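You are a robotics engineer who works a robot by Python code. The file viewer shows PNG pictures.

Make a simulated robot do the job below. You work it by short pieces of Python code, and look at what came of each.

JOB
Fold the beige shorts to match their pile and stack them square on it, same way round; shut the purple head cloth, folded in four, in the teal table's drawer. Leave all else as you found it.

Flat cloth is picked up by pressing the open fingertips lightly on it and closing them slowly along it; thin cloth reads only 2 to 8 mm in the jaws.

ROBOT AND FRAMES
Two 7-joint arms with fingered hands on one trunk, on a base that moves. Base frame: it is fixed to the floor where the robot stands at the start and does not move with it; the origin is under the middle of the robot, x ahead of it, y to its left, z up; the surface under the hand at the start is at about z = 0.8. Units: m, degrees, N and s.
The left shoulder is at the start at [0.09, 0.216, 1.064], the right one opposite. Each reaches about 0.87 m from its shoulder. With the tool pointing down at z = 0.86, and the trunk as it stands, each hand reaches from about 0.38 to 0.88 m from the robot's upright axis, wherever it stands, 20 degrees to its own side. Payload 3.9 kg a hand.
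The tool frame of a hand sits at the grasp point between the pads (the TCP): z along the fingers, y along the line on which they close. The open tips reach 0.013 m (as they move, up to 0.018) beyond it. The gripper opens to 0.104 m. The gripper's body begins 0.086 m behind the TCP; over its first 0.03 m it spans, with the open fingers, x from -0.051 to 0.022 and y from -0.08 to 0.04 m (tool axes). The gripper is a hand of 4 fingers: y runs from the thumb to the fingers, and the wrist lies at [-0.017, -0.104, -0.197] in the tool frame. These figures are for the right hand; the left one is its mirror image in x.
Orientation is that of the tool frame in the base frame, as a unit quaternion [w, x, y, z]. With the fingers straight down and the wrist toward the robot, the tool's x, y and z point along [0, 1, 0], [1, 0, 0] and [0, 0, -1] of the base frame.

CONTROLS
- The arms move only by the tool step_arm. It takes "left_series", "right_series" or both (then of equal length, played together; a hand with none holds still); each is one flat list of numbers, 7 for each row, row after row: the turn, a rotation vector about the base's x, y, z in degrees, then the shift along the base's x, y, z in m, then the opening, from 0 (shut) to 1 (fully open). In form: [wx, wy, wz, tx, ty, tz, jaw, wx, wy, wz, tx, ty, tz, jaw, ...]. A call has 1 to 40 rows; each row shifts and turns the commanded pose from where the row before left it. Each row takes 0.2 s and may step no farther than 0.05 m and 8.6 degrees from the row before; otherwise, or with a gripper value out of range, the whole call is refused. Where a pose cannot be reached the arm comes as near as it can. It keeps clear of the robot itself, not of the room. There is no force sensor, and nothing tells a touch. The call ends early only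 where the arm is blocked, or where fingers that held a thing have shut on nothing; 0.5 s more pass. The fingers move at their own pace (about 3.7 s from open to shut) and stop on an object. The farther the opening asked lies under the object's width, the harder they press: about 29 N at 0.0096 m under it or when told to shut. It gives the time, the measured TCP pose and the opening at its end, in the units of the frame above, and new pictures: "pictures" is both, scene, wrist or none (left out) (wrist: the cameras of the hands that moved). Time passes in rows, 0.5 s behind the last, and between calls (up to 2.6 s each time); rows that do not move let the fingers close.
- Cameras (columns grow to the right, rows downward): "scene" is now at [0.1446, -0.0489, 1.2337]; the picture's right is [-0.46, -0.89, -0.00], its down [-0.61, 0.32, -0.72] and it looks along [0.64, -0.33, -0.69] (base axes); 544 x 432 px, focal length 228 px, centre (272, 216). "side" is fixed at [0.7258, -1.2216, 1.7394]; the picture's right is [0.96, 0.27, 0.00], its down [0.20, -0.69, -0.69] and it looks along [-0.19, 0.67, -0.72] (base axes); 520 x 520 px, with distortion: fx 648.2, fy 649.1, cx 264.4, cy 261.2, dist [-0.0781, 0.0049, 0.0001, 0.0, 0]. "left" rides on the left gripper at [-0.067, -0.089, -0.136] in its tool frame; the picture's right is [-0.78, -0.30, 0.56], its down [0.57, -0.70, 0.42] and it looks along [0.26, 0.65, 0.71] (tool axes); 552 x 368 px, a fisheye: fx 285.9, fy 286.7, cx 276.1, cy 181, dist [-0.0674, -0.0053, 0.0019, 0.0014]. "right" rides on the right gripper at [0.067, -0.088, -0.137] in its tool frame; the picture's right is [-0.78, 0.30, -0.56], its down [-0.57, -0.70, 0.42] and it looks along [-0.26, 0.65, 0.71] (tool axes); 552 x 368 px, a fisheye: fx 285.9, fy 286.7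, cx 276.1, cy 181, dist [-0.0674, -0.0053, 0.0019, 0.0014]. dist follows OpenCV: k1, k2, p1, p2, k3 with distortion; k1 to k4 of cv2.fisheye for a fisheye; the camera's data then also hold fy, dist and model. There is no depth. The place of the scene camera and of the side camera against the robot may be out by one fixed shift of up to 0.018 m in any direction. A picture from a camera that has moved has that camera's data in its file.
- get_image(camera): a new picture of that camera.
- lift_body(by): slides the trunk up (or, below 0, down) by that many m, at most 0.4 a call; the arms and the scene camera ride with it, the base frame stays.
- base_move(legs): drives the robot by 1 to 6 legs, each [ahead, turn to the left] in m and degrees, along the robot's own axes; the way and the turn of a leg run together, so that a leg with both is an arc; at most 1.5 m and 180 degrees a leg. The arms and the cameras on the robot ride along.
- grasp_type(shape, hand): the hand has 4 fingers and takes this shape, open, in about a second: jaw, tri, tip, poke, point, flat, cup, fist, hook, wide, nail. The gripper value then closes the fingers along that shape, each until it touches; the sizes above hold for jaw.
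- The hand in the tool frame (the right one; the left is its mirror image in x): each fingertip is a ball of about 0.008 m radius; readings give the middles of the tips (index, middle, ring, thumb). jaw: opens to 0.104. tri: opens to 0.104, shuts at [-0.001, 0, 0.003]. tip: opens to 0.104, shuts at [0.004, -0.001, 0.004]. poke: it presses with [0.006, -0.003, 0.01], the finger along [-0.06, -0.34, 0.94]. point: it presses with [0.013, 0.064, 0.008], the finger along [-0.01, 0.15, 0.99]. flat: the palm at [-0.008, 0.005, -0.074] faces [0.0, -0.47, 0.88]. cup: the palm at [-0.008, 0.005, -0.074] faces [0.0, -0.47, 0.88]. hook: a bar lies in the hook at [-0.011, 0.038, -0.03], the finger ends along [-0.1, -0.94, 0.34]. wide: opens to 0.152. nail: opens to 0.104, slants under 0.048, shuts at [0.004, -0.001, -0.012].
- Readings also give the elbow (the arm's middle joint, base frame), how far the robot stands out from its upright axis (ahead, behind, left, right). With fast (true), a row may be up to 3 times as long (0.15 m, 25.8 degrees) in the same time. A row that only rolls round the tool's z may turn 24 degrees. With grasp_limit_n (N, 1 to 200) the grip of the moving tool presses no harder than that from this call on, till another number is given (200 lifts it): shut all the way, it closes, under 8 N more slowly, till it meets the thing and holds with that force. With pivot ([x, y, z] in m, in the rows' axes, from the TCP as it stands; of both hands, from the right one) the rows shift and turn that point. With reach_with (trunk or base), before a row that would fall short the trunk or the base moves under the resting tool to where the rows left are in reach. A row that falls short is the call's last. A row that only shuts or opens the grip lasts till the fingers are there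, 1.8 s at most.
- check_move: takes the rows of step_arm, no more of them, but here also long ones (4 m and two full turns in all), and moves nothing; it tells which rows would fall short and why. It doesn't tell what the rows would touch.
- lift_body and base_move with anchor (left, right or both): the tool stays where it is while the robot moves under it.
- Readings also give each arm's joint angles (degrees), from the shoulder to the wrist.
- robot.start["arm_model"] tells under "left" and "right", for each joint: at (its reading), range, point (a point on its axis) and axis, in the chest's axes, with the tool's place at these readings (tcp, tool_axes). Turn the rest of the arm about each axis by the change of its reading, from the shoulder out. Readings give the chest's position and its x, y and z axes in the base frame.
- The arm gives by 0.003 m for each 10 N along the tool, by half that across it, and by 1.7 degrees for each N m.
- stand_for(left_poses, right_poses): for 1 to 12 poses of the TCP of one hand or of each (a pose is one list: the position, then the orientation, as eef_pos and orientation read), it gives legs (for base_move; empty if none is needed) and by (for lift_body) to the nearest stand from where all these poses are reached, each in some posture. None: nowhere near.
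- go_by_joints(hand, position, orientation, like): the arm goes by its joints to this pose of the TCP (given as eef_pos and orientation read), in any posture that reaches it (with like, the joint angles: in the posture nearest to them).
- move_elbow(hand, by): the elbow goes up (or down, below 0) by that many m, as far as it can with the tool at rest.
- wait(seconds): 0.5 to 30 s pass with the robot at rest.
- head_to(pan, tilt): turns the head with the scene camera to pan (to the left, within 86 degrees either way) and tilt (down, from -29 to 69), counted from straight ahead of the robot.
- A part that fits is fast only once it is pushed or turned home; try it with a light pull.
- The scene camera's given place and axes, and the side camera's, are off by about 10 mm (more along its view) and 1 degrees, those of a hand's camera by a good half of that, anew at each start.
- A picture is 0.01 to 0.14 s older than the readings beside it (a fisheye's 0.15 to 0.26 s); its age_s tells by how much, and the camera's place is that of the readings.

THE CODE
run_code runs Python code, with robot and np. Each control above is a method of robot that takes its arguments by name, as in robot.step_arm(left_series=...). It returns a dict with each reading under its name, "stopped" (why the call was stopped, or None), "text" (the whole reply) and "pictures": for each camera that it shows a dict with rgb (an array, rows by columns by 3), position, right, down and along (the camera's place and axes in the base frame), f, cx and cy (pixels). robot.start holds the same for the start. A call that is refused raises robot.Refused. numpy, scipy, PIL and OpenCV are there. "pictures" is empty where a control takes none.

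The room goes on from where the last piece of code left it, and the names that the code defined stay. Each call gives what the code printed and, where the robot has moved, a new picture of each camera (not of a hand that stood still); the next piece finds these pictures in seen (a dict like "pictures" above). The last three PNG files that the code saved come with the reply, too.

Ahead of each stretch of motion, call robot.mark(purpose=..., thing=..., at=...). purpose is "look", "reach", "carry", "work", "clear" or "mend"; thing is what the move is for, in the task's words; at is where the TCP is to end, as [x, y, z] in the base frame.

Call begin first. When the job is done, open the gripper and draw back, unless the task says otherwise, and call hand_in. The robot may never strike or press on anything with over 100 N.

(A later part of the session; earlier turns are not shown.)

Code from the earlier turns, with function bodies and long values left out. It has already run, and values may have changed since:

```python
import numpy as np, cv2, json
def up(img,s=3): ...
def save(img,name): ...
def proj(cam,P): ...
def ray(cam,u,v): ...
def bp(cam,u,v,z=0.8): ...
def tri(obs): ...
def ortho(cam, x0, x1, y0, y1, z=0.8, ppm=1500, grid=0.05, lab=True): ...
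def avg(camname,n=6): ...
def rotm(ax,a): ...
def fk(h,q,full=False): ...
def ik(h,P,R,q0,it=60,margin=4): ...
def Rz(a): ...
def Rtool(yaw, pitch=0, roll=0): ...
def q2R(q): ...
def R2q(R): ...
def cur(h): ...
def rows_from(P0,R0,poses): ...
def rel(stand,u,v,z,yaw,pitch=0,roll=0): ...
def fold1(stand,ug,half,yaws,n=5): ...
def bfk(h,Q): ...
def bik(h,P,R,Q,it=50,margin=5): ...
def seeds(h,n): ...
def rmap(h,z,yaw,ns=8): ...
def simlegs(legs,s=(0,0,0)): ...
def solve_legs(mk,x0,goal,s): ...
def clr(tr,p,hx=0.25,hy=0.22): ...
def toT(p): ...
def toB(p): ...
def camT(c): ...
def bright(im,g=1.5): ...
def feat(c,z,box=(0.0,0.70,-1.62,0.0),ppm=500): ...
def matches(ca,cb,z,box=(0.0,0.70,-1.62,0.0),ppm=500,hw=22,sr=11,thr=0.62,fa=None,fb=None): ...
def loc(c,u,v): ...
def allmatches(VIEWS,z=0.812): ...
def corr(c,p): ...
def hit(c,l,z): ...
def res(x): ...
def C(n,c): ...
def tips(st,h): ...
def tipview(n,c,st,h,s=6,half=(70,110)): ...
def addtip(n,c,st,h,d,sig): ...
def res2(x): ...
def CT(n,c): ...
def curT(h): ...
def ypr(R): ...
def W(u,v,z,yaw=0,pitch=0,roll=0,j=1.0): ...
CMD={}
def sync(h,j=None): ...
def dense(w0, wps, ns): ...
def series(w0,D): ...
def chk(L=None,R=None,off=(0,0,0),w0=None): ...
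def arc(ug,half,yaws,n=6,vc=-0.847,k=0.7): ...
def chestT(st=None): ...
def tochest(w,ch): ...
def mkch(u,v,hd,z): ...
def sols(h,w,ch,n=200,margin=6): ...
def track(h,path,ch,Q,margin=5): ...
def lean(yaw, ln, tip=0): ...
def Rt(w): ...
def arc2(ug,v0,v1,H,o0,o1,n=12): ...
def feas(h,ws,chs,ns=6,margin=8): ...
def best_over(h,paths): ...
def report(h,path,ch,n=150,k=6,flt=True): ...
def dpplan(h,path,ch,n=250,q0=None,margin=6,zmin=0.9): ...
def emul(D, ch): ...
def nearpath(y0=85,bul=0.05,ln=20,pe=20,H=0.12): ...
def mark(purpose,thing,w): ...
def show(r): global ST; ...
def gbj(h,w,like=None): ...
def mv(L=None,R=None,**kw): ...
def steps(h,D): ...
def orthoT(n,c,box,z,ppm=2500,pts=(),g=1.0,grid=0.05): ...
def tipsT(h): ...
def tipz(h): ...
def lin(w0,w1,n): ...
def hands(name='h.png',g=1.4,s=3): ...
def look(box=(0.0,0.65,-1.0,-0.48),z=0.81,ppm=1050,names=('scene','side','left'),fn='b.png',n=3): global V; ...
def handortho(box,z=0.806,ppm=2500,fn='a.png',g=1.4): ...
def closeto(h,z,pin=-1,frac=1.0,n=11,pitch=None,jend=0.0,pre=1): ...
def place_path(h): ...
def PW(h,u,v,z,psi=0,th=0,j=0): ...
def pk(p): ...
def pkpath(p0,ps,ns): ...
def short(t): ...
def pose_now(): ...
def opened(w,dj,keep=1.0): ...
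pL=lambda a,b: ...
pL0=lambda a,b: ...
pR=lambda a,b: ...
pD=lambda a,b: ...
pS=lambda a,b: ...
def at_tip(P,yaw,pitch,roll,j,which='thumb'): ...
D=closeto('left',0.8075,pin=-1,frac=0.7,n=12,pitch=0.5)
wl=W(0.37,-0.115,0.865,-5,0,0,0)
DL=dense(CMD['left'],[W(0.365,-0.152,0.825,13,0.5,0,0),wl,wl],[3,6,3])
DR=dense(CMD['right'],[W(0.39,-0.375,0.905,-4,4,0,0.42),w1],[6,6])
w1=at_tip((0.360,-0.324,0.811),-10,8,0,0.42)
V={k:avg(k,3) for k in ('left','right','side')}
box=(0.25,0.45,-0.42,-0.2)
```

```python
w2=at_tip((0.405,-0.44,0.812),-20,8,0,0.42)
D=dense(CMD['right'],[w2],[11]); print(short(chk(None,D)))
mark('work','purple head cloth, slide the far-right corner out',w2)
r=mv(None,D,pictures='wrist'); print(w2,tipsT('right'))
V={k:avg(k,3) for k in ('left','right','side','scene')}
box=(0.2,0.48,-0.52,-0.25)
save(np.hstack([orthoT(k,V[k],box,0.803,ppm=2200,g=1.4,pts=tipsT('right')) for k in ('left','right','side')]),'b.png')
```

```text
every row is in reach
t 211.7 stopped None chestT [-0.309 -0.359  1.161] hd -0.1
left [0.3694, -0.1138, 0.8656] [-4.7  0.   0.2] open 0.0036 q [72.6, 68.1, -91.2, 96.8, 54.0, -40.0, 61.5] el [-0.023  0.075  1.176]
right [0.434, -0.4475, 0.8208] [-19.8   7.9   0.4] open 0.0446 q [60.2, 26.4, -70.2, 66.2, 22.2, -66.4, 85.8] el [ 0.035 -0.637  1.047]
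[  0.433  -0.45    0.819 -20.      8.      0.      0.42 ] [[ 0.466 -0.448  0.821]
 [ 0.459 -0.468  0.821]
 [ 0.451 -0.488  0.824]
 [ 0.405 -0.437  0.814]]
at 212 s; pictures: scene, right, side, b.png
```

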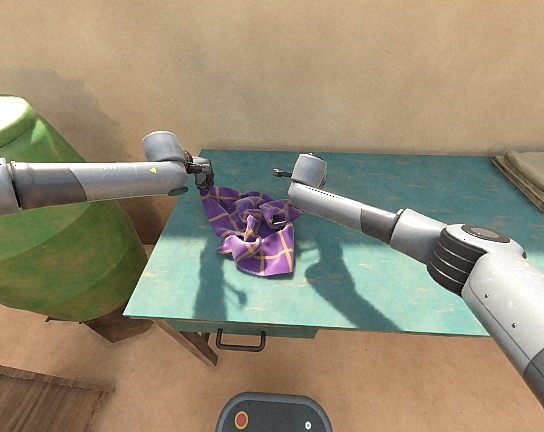

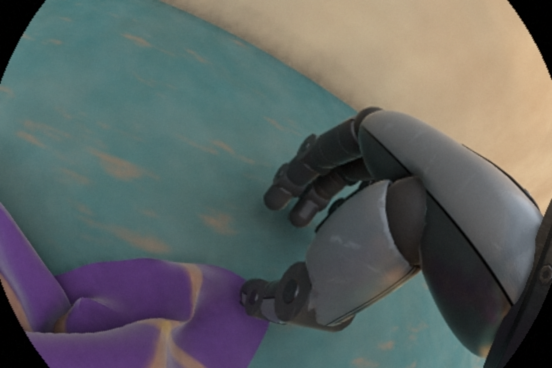

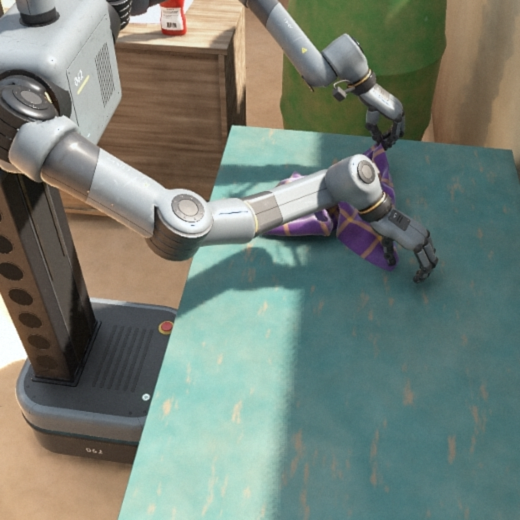

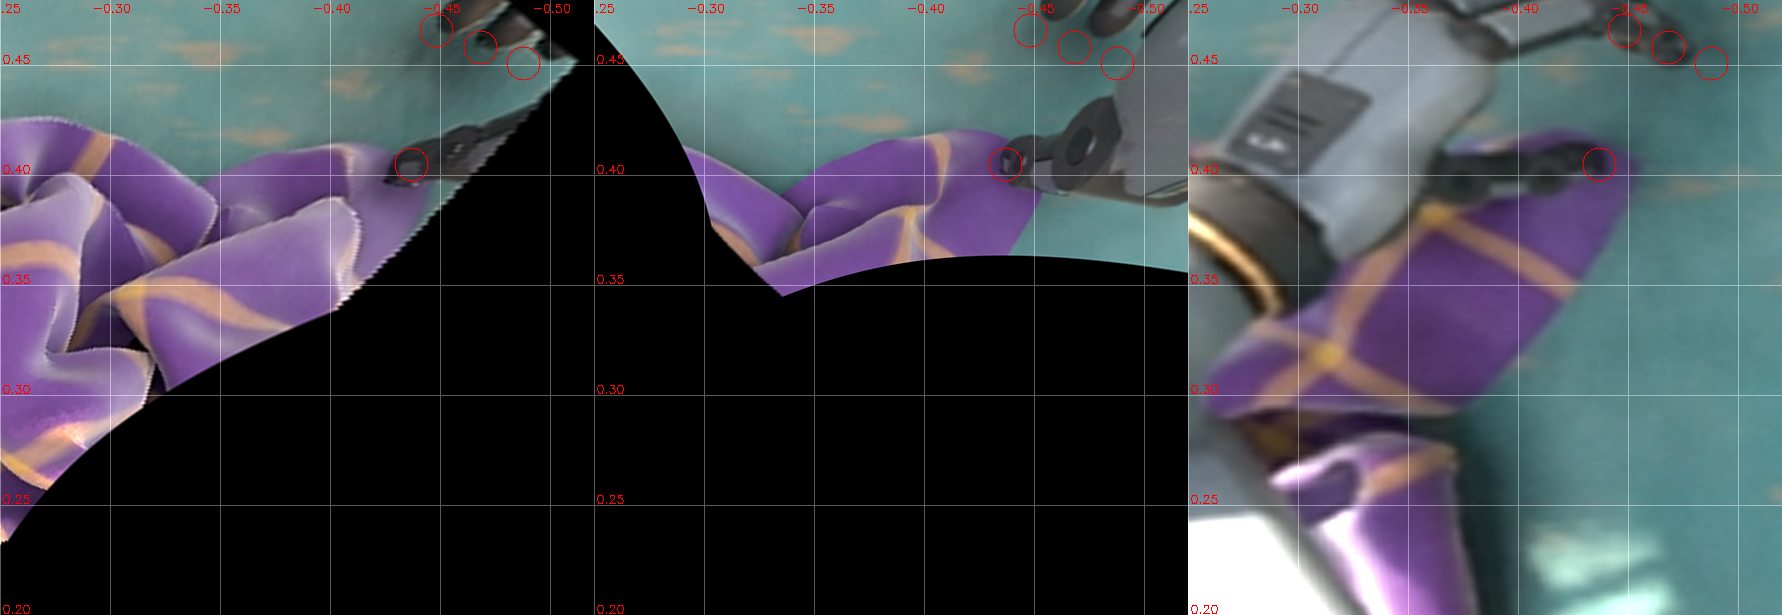

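```python
w1=W(0.378,-0.419,0.815,-38,0.6,0,0.42)
wa=CMD['right'].copy(); wa[2]+=0.02; wa[:2]+=(-0.004,0.002); wa[3]=-23
wb=w1.copy(); wb[2]=0.845; wb[:2]+=(0.003,-0.003); wb[3]=-36
D1=dense(CMD['right'],[wa,wb,w1],[2,4,4])
print(steps('right',D1)); t=short(chk(None,D1)); print(t)
if 'every row' in t:
    mark('reach','purple head cloth, far-right corner',w1)
    r=mv(None,D1,pictures='wrist'); print(tipsT('right'))
    V={k:avg(k,3) for k in ('left','right','side')}
    save(np.hstack([orthoT(k,V[k],box,0.803,ppm=2200,g=1.4,pts=tipsT('right')) for k in ('left','right','side')]),'b.png')
```

```text
(np.float64(4.8), np.float64(0.018))
every row is in reach
t 214.2 stopped None chestT [-0.309 -0.359  1.159] hd -0.1
left [0.3695, -0.1138, 0.8655] [-4.7 -0.1  0.1] open 0.0036 q [72.8, 68.2, -91.2, 96.9, 54.2, -40.1, 61.4] el [-0.023  0.075  1.175]
right [0.3798, -0.4172, 0.8163] [-37.9   0.5   0.2] open 0.0445 q [60.5, 21.0, -68.0, 69.0, 27.2, -85.9, 99.6] el [ 0.036 -0.611  1.039]
[[ 0.41  -0.428  0.813]
 [ 0.396 -0.445  0.813]
 [ 0.384 -0.461  0.816]
 [ 0.356 -0.399  0.813]]
at 214 s; pictures: scene, right, side, b.png
```

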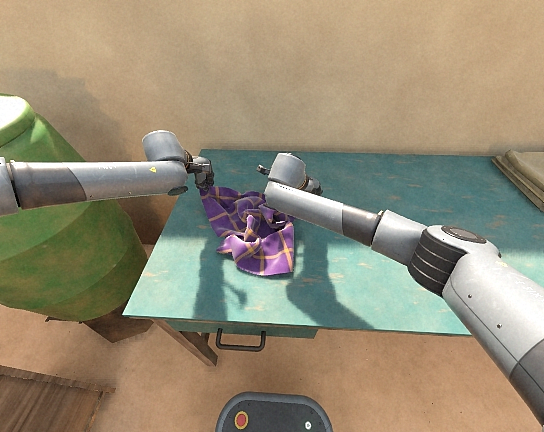

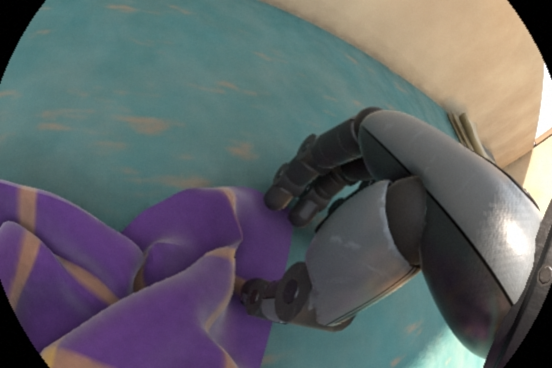

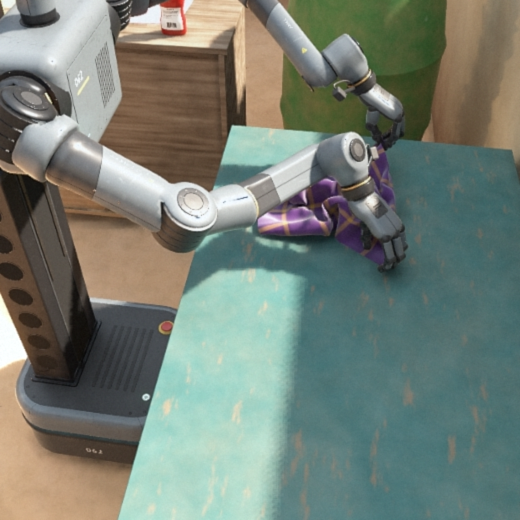

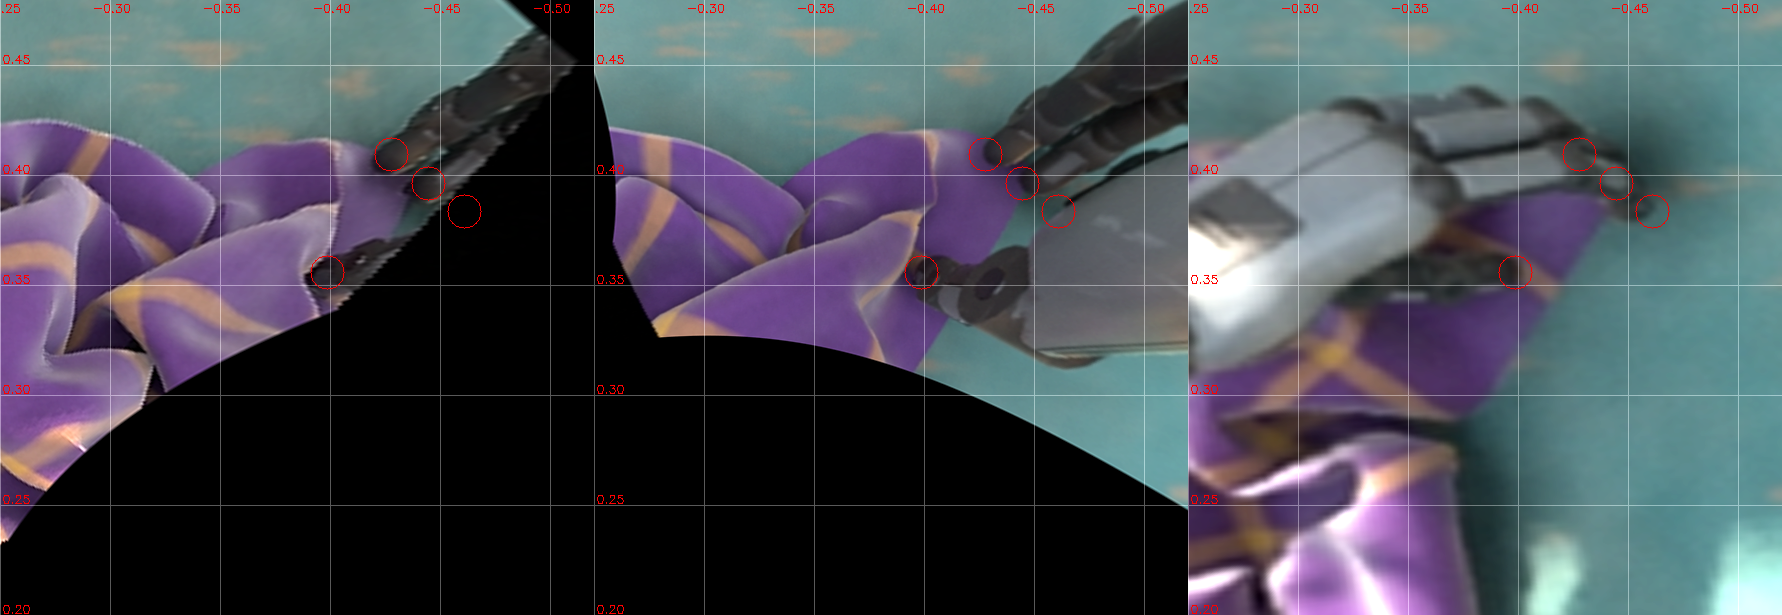

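```python
D=closeto('right',0.8135,pin=-1,frac=0.7,n=12,pitch=0.5)
r=mv(None,D,pictures='wrist'); print(tipsT('right'))
V={k:avg(k,3) for k in ('side','right')}
save(np.hstack([up(bright(V['right']['rgb'][148:368,172:352],1.5),5),up(bright(V['side']['rgb'][200:310,330:420],1.3),10)]),'a.png')
```

```text
t 217.5 stopped None chestT [-0.309 -0.359  1.159] hd -0.1
left [0.3695, -0.1139, 0.8656] [-4.7 -0.1  0.2] open 0.0036 q [72.8, 68.2, -91.2, 96.9, 54.2, -40.1, 61.4] el [-0.023  0.075  1.175]
right [0.3676, -0.4087, 0.8145] [-38.    0.7   0.3] open 0.0068 q [59.4, 20.9, -68.0, 71.5, 26.0, -87.8, 101.0] el [ 0.034 -0.612  1.034]
[[ 0.379 -0.408  0.812]
 [ 0.369 -0.423  0.812]
 [ 0.355 -0.437  0.813]
 [ 0.37  -0.41   0.817]]
at 217 s; pictures: scene, right, side, a.png
```

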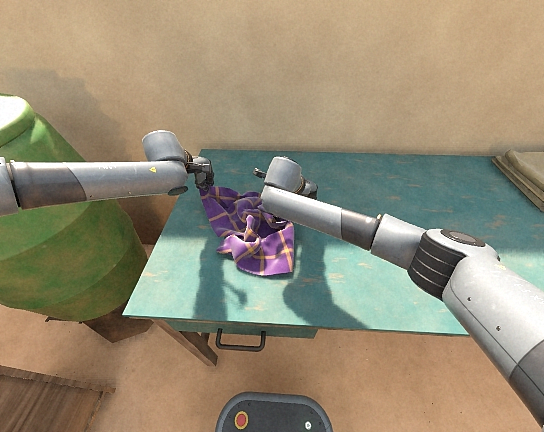

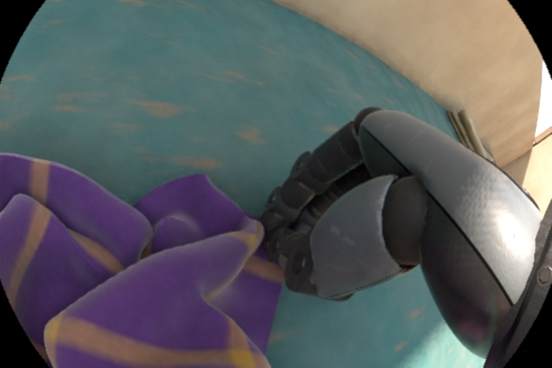

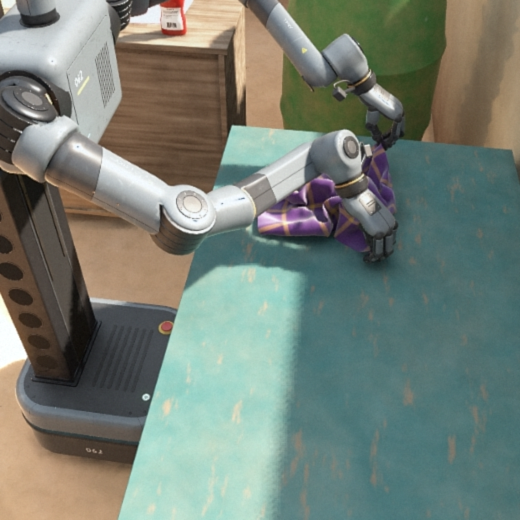

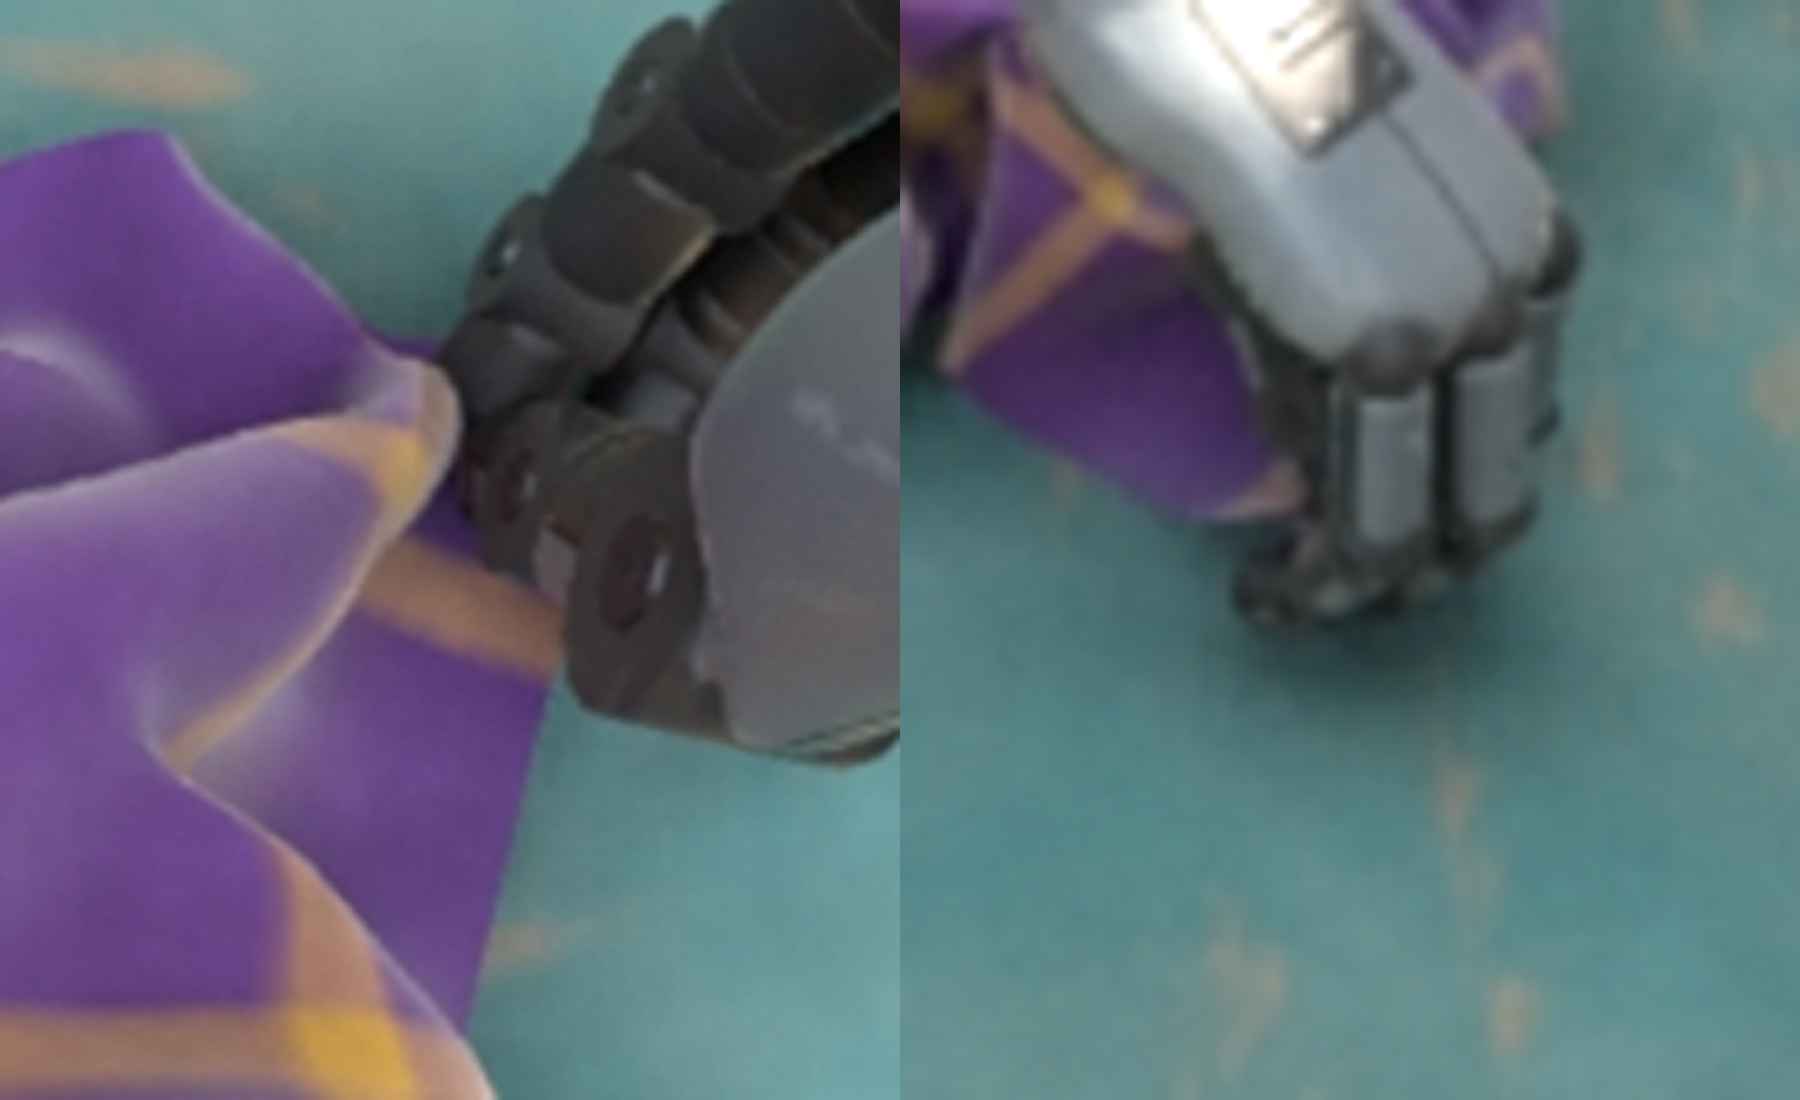

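```python
wl=W(0.37,-0.135,0.99,0,0,0,0); wr=W(0.37,-0.495,0.995,-5,0,0,0)
DL=dense(CMD['left'],[W(0.37,-0.116,0.875,-4,0,0,0),wl],[4,10])
DR=dense(CMD['right'],[W(0.37,-0.418,0.845,-33,0.5,0,0),wr],[4,10])
print(steps('left',DL),steps('right',DR)); t=short(chk(DL,DR)); print(t)
mark('work','purple head cloth, lift and spread it by two corners',wr)
r=mv(DL,DR,pictures='both')
V={k:avg(k,3) for k in ('left','right','side','scene')}
save(np.hstack([up(V['scene']['rgb'][100:330,150:380],4),up(V['side']['rgb'][50:280,220:450],4)]),'a.png')
```

```text
(np.float64(0.5), np.float64(0.018)) (np.float64(3.8), np.float64(0.023))
every row is in reach
t 221.0 stopped None chestT [-0.308 -0.359  1.16 ] hd -0.1
left [0.3702, -0.1339, 0.9897] [-0.1  0.1 -0.1] open 0.0036 q [84.4, 72.3, -86.6, 102.9, 65.9, -54.0, 60.4] el [-0.029  0.074  1.227]
right [0.3717, -0.4944, 0.9947] [-5.2 -0.2  0. ] open 0.0034 q [62.2, 48.6, -52.3, 98.0, 45.5, -81.4, 61.7] el [ 0.016 -0.735  1.11 ]
at 222 s; pictures: scene, right, left, side, a.png
```

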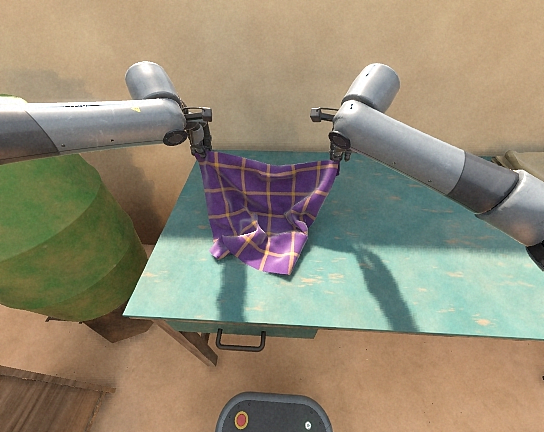

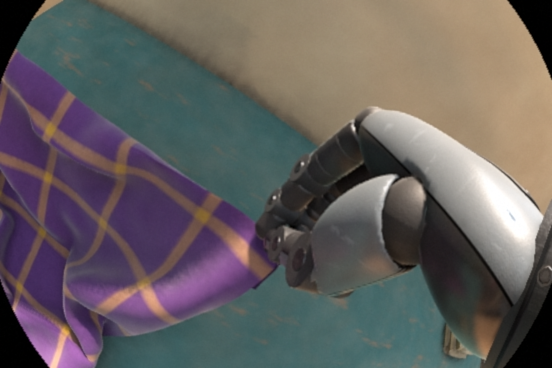

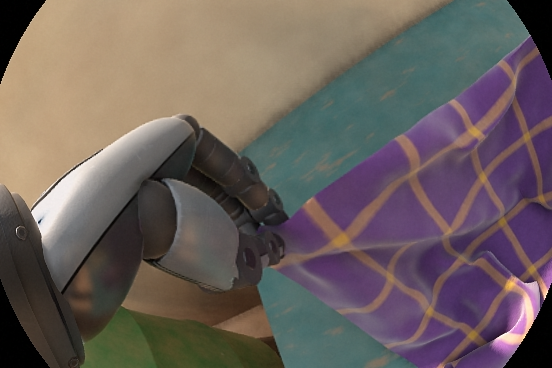

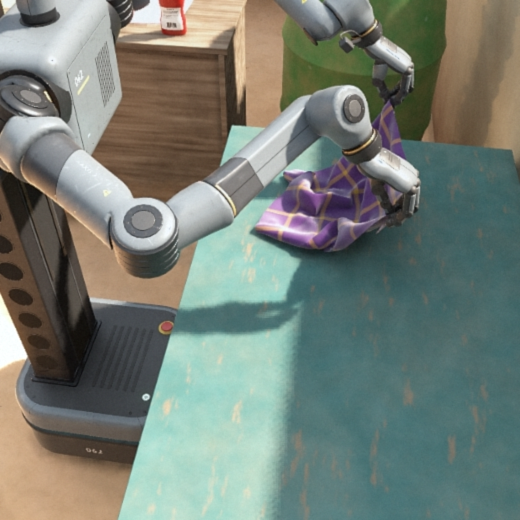

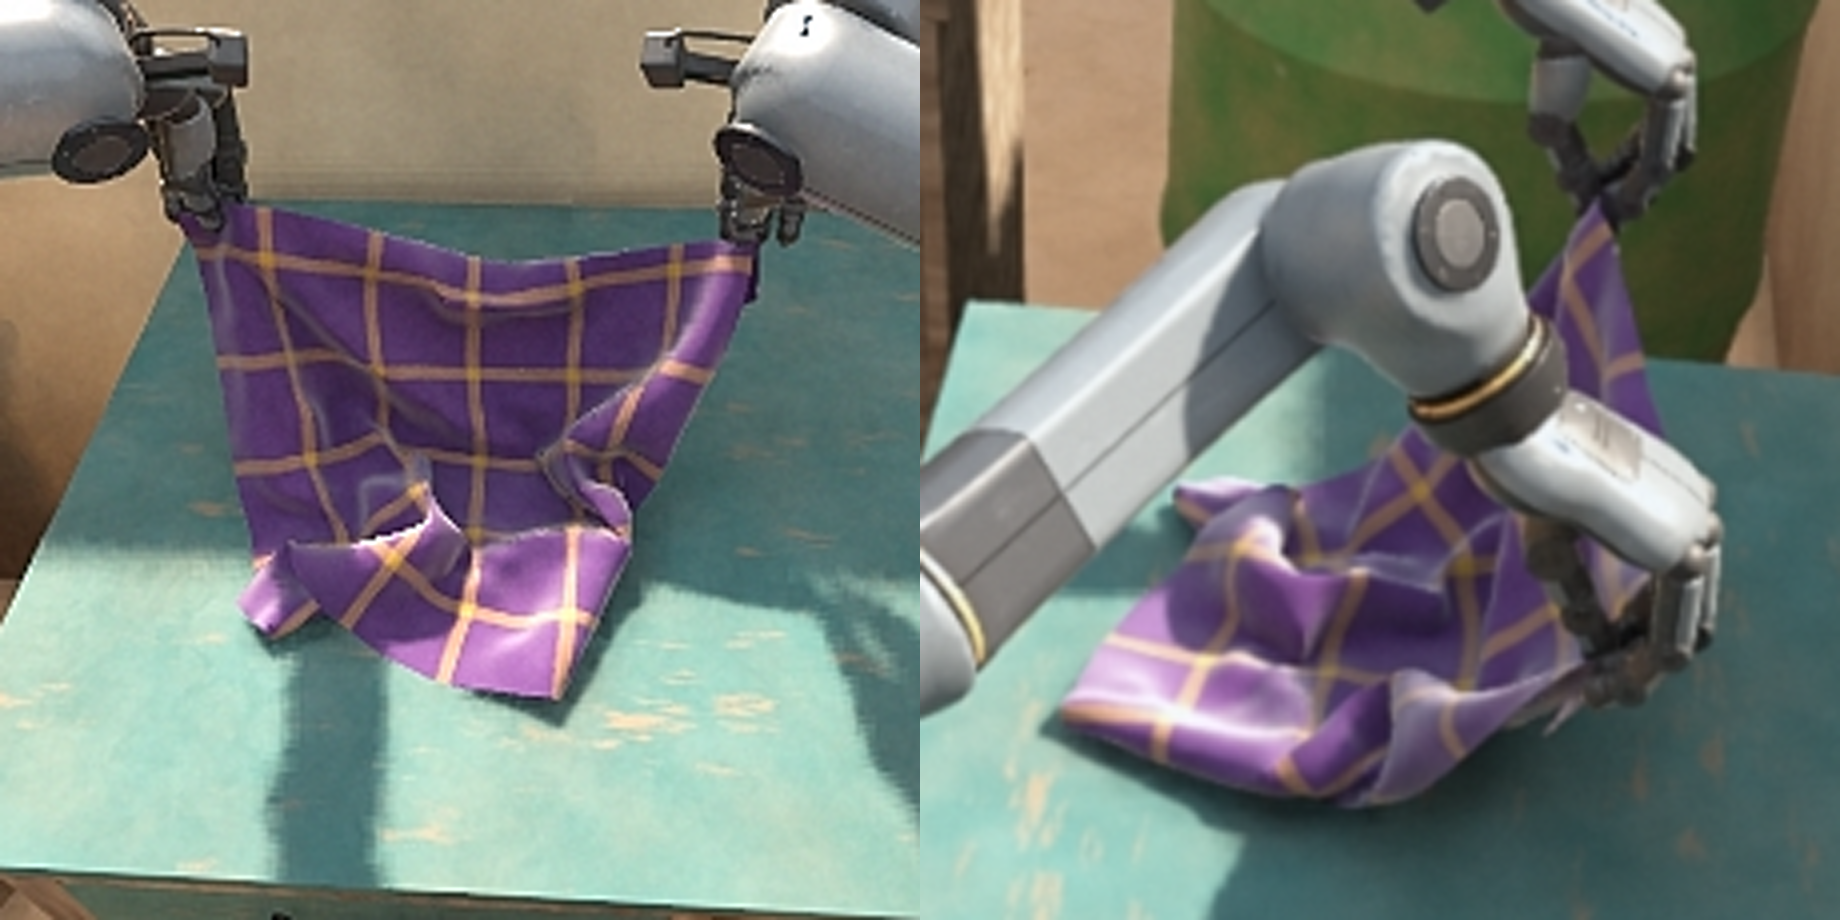

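```python
for u,z,p in [(0.43,1.25,0),(0.43,1.25,15),(0.43,1.25,30),(0.46,1.25,30),(0.40,1.25,15),(0.46,1.25,45)]:
    wl=W(u,-0.175,z,0,p,0,0); wr=W(u,-0.545,z+0.005,0,p,0,0)
    DL=dense(CMD['left'],[wl],[14]); DR=dense(CMD['right'],[wr],[14])
    print(u,z,p,short(chk(DL,DR))[:400])
```

```text
0.43 1.25 0 every row is in reach
0.43 1.25 15 every row is in reach
0.43 1.25 30 every row is in reach
0.46 1.25 30 every row is in reach
0.4 1.25 15 every row is in reach
0.46 1.25 45 every row is in reach
at 222 s; pictures: scene, side
```

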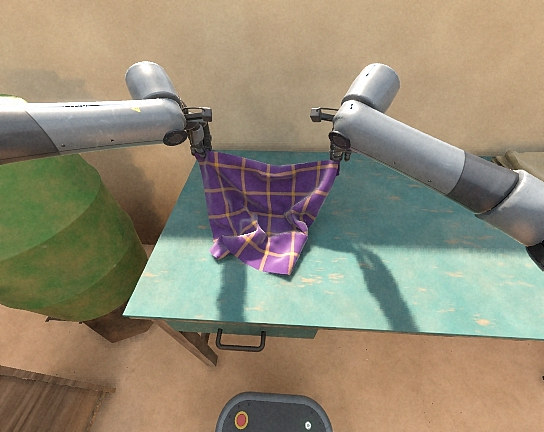

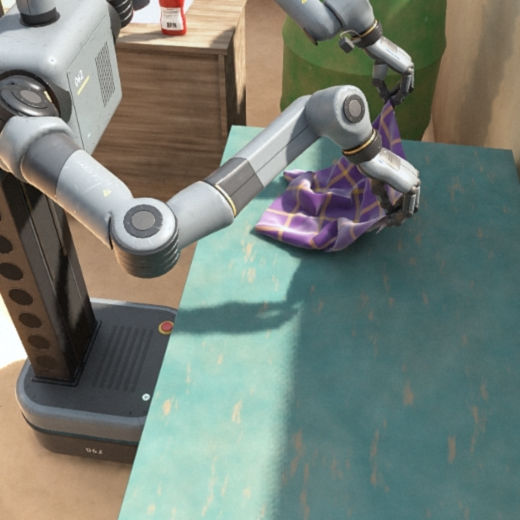

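```python
wl=W(0.43,-0.179,1.24,0,15,0,0); wr=W(0.43,-0.541,1.245,0,15,0,0)
DL=dense(CMD['left'],[wl],[14]); DR=dense(CMD['right'],[wr],[14])
mark('work','purple head cloth, lift it to hang free',wr)
r=mv(DL,DR,pictures='both')
V={k:avg(k,3) for k in ('left','right','side','scene')}
save(np.hstack([up(V['scene']['rgb'][20:250,160:390],4),up(V['side']['rgb'][0:230,290:520],4)]),'a.png')
```

```text
t 225.6 stopped None chestT [-0.309 -0.359  1.16 ] hd -0.1
left [0.4305, -0.1783, 1.2406] [ 0.  15.1  0. ] open 0.0036 q [103.2, 63.3, -77.7, 85.5, 72.2, -64.5, 51.3] el [-0.004  0.019  1.294]
right [0.4311, -0.5411, 1.2455] [-0.1 15.   0.1] open 0.0029 q [82.9, 50.4, -42.7, 81.6, 52.7, -81.1, 41.6] el [ 0.035 -0.715  1.21 ]
at 227 s; pictures: scene, right, left, side, a.png
```

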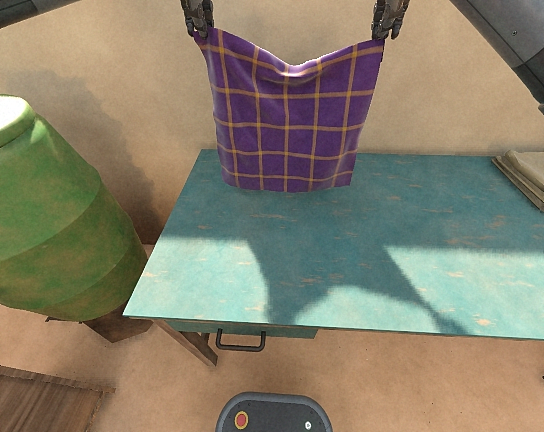

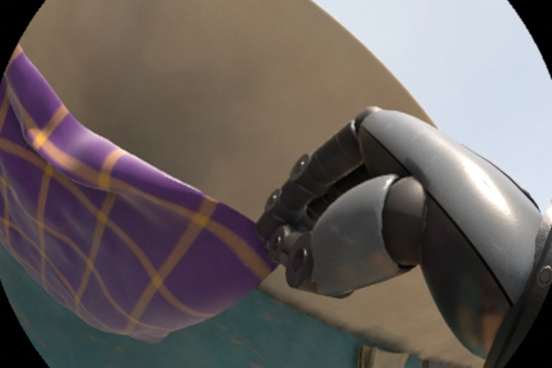

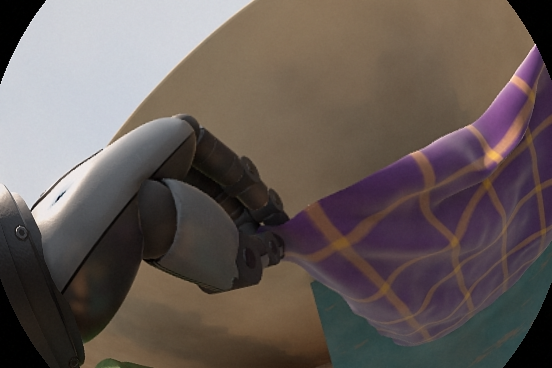

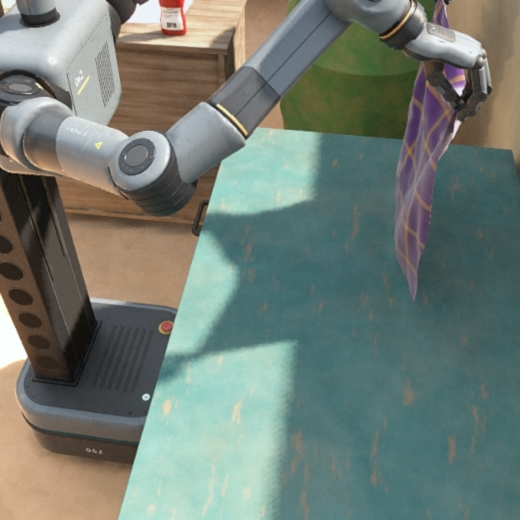

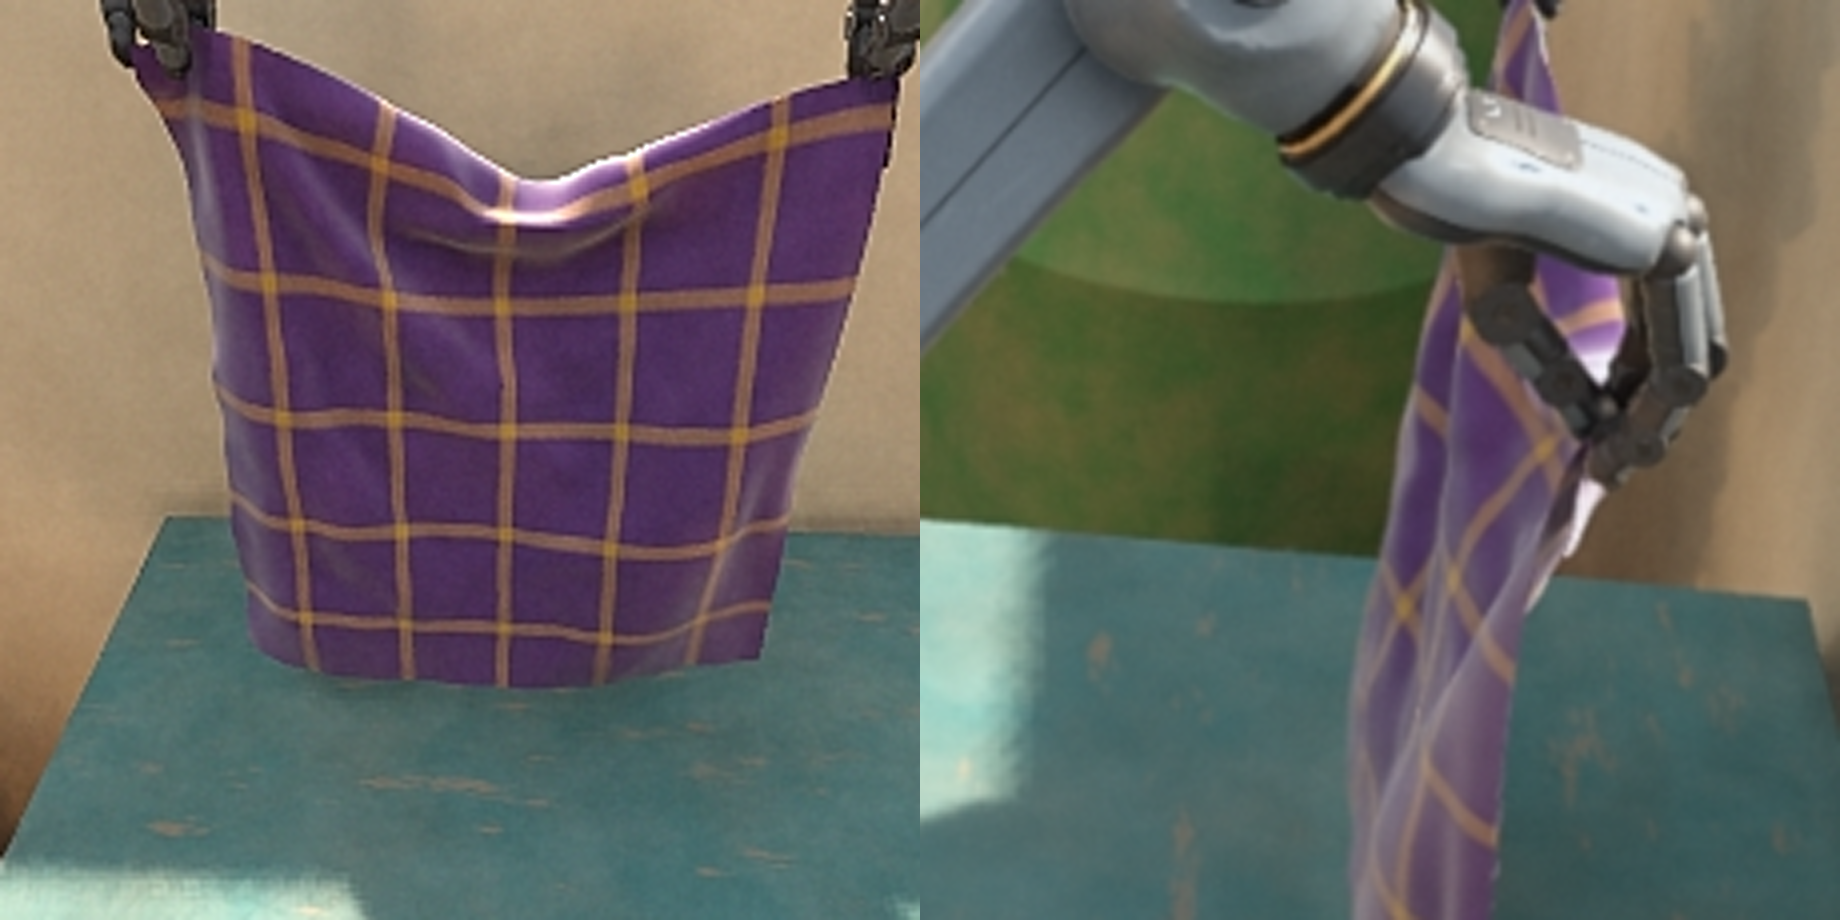

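```python
sc=CT('scene',V['scene']); sd=CT('side',V['side'])
print(tri([(sc,350.4,184.2),(sd,414,301)]))
def bpu(cam,x,y,u):
    d=ray(cam,x,y); t=(u-cam['position'][0])/d[0]; return cam['position']+t*d
px=lambda a,b:(160+a/4-0.4,20+b/4-0.4)
for name,(a,b) in dict(BR=(763,658),BL=(252,645),Bm=(503,688),Tm=(510,178),c11=(248,124),c15=(779,135),c21=(269,286),c22=(389,300),c23=(503,305),c24=(628,303),c25=(756,295),c31=(284,418),c33=(507,431),c35=(739,437),c43=(506,537),c53=(502,629),c51=(305,619),c55=(706,625),t1=(240,38),t2=(386,102),t4=(636,155),t5=(782,97)).items():
    print(name,bpu(sc,*px(a,b),0.425))
print(tipsT('left'),tipsT('right'))
```

```text
(array([ 0.438, -0.577,  0.855]), [0.0034, 0.0034])
BR [ 0.425 -0.575  0.862]
BL [ 0.425 -0.159  0.858]
Bm [ 0.425 -0.368  0.82 ]
Tm [ 0.425 -0.357  1.192]
c11 [ 0.425 -0.217  1.215]
c15 [ 0.425 -0.496  1.212]
c21 [ 0.425 -0.216  1.135]
c22 [ 0.425 -0.288  1.128]
c23 [ 0.425 -0.356  1.127]
c24 [ 0.425 -0.43   1.129]
c25 [ 0.425 -0.503  1.134]
c31 [ 0.425 -0.213  1.053]
c33 [ 0.425 -0.362  1.048]
c35 [ 0.425 -0.513  1.047]
c43 [ 0.425 -0.364  0.967]
c53 [ 0.425 -0.364  0.883]
c51 [ 0.425 -0.206  0.887]
c55 [ 0.425 -0.523  0.893]
t1 [ 0.425 -0.219  1.251]
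t2 [ 0.425 -0.291  1.225]
t4 [ 0.425 -0.424  1.203]
t5 [ 0.425 -0.494  1.228]
[[ 0.441 -0.187  1.24 ]
 [ 0.441 -0.167  1.241]
 [ 0.436 -0.149  1.242]
 [ 0.429 -0.177  1.24 ]] [[ 0.44  -0.533  1.245]
 [ 0.44  -0.552  1.244]
 [ 0.436 -0.571  1.246]
 [ 0.434 -0.54   1.249]]
at 227 s; pictures: none, as the robot has not moved
```

```python
vc=-0.36; hs=0.193
def pair(u,z,p,yaw=0,j=0,hs_=None,dzr=0.005):
    h=hs if hs_ is None else hs_
    return W(u,vc+h,z,-yaw,p,0,j),W(u,vc-h,z+dzr,yaw,p,0,j)
wps=[pair(0.40,1.205,14,hs_=0.189),pair(0.24,1.065,8),pair(0.045,0.95,-5)]
ns=[4,9,12]
DL=dense(CMD['left'],[a for a,b in wps],ns); DR=dense(CMD['right'],[b for a,b in wps],ns)
print(steps('left',DL),steps('right',DR)); t=chk(DL,DR); print(t)
```

```text
(np.float64(1.3), np.float64(0.027)) (np.float64(1.3), np.float64(0.027))
left hand would fall short: row 19, 20, 21, 22, 23, 24, 25 (row 19: joint 4, 6 at its end (1 is at the shoulder); short by 0.015 m and 1.0 degrees; another posture of the arm reaches the last pose; with reach_with the robot looks for a place from which the rows are in reach)
right hand would fall short: row 19, 20, 21, 22, 23, 24, 25 (row 19: joint 4, 6 at its end (1 is at the shoulder); short by 0.016 m and 1.0 degrees; another posture of the arm reaches the last pose; with reach_with the robot looks for a place from which the rows are in reach)
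at 228 s; pictures: scene, side
```

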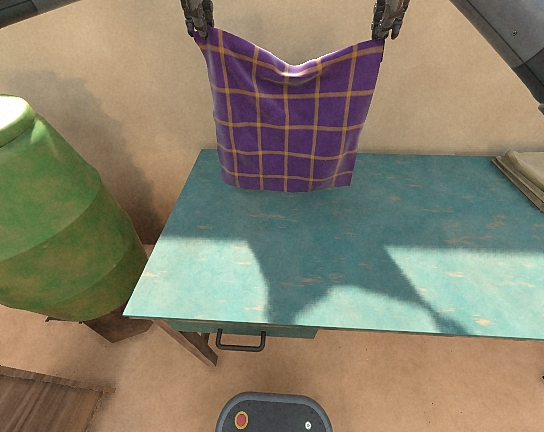

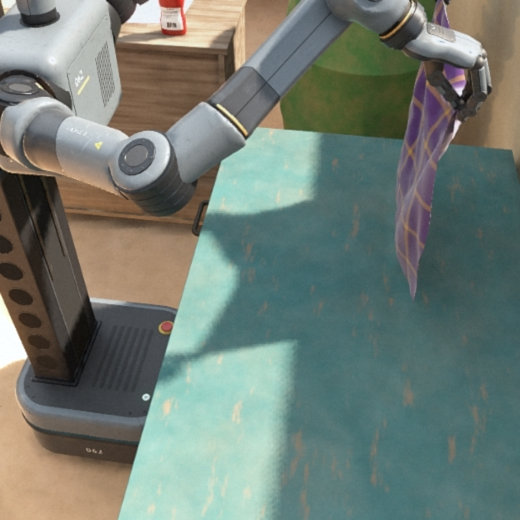

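```python
wps=[pair(0.405,1.205,14,hs_=0.189),pair(0.30,1.13,9),pair(0.155,0.985,0)]
ns=[4,6,10]
DL=dense(CMD['left'],[a for a,b in wps],ns); DR=dense(CMD['right'],[b for a,b in wps],ns)
print(steps('left',DL),steps('right',DR)); t=chk(DL,DR); print(t)
if 'every row' in t:
    mark('work','purple head cloth, lay its lower half flat',W(0.04,vc-hs,0.99))
    r=mv(DL,DR,pictures='both')
    look(box=(0.0,0.55,-0.65,-0.08),z=0.802,ppm=1400,names=('scene','side'))
```

```text
(np.float64(1.0), np.float64(0.024)) (np.float64(1.0), np.float64(0.024))
every row is in reach
t 233.2 stopped None chestT [-0.309 -0.359  1.16 ] hd -0.1
left [0.1547, -0.1667, 0.9861] [ 0.  -0.1  0.1] open 0.0034 q [15.6, 35.8, -16.1, 143.8, 24.1, -109.4, 42.9] el [-0.13   0.021  0.938]
right [0.1558, -0.5533, 0.9904] [ 0.2 -0.2  0. ] open 0.0029 q [16.4, 37.4, -15.5, 143.7, 26.4, -109.1, 43.6] el [-0.129 -0.745  0.944]
at 233 s; pictures: scene, right, left, side, b.png
```

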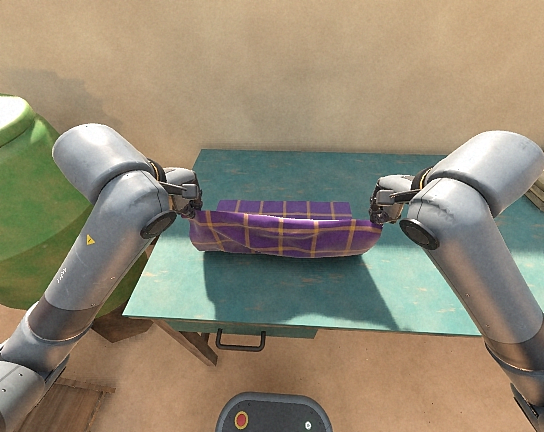

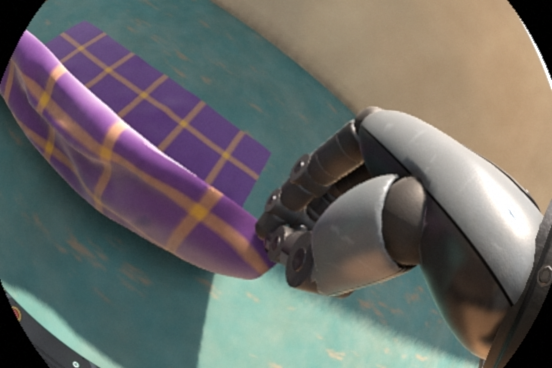

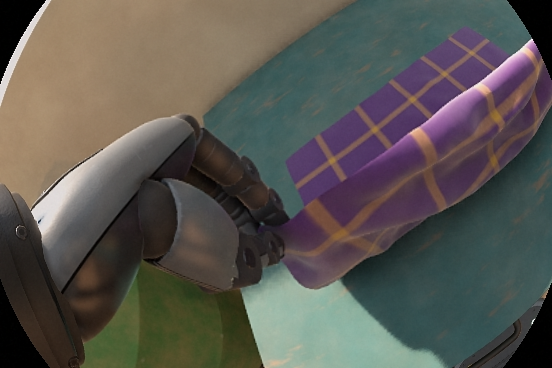

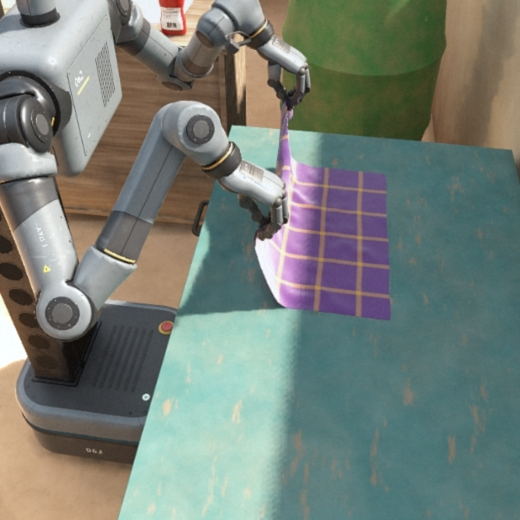

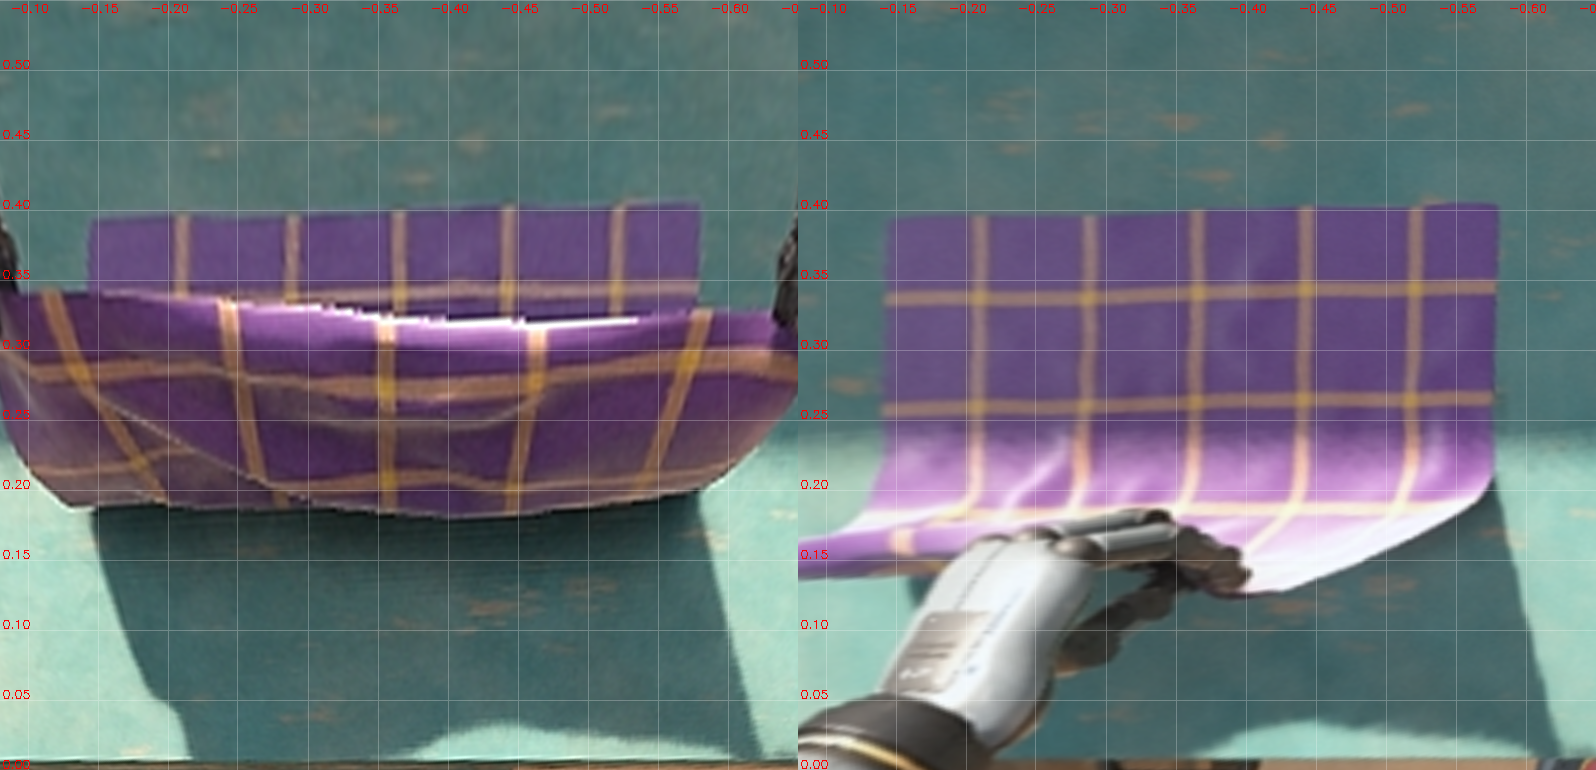

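```python
r=show(robot.base_move(legs=[[-0.16,0]])); sync('left'); sync('right'); print(CMD)
look(box=(-0.1,0.40,-0.65,-0.08),z=0.802,ppm=1400,names=('scene','side'))
```

```text
t 235.4 stopped None chestT [-0.469 -0.359  1.159] hd -0.1
left [-0.0059, -0.1664, 0.9857] [ 0.  -0.2  0.1] open 0.0034 q [15.6, 35.8, -16.1, 143.8, 24.1, -109.3, 42.9] el [-0.293  0.021  0.938]
right [-0.0048, -0.553, 0.99] [ 0.2 -0.2  0. ] open 0.0029 q [16.4, 37.4, -15.5, 143.7, 26.4, -109.0, 43.6] el [-0.29  -0.745  0.944]
{'left': array([-0.006, -0.166,  0.986,  0.027, -0.237,  0.098,  0.   ]), 'right': array([-0.005, -0.553,  0.99 ,  0.189, -0.162,  0.012,  0.   ])}
at 236 s; pictures: scene, right, left, side, b.png
```

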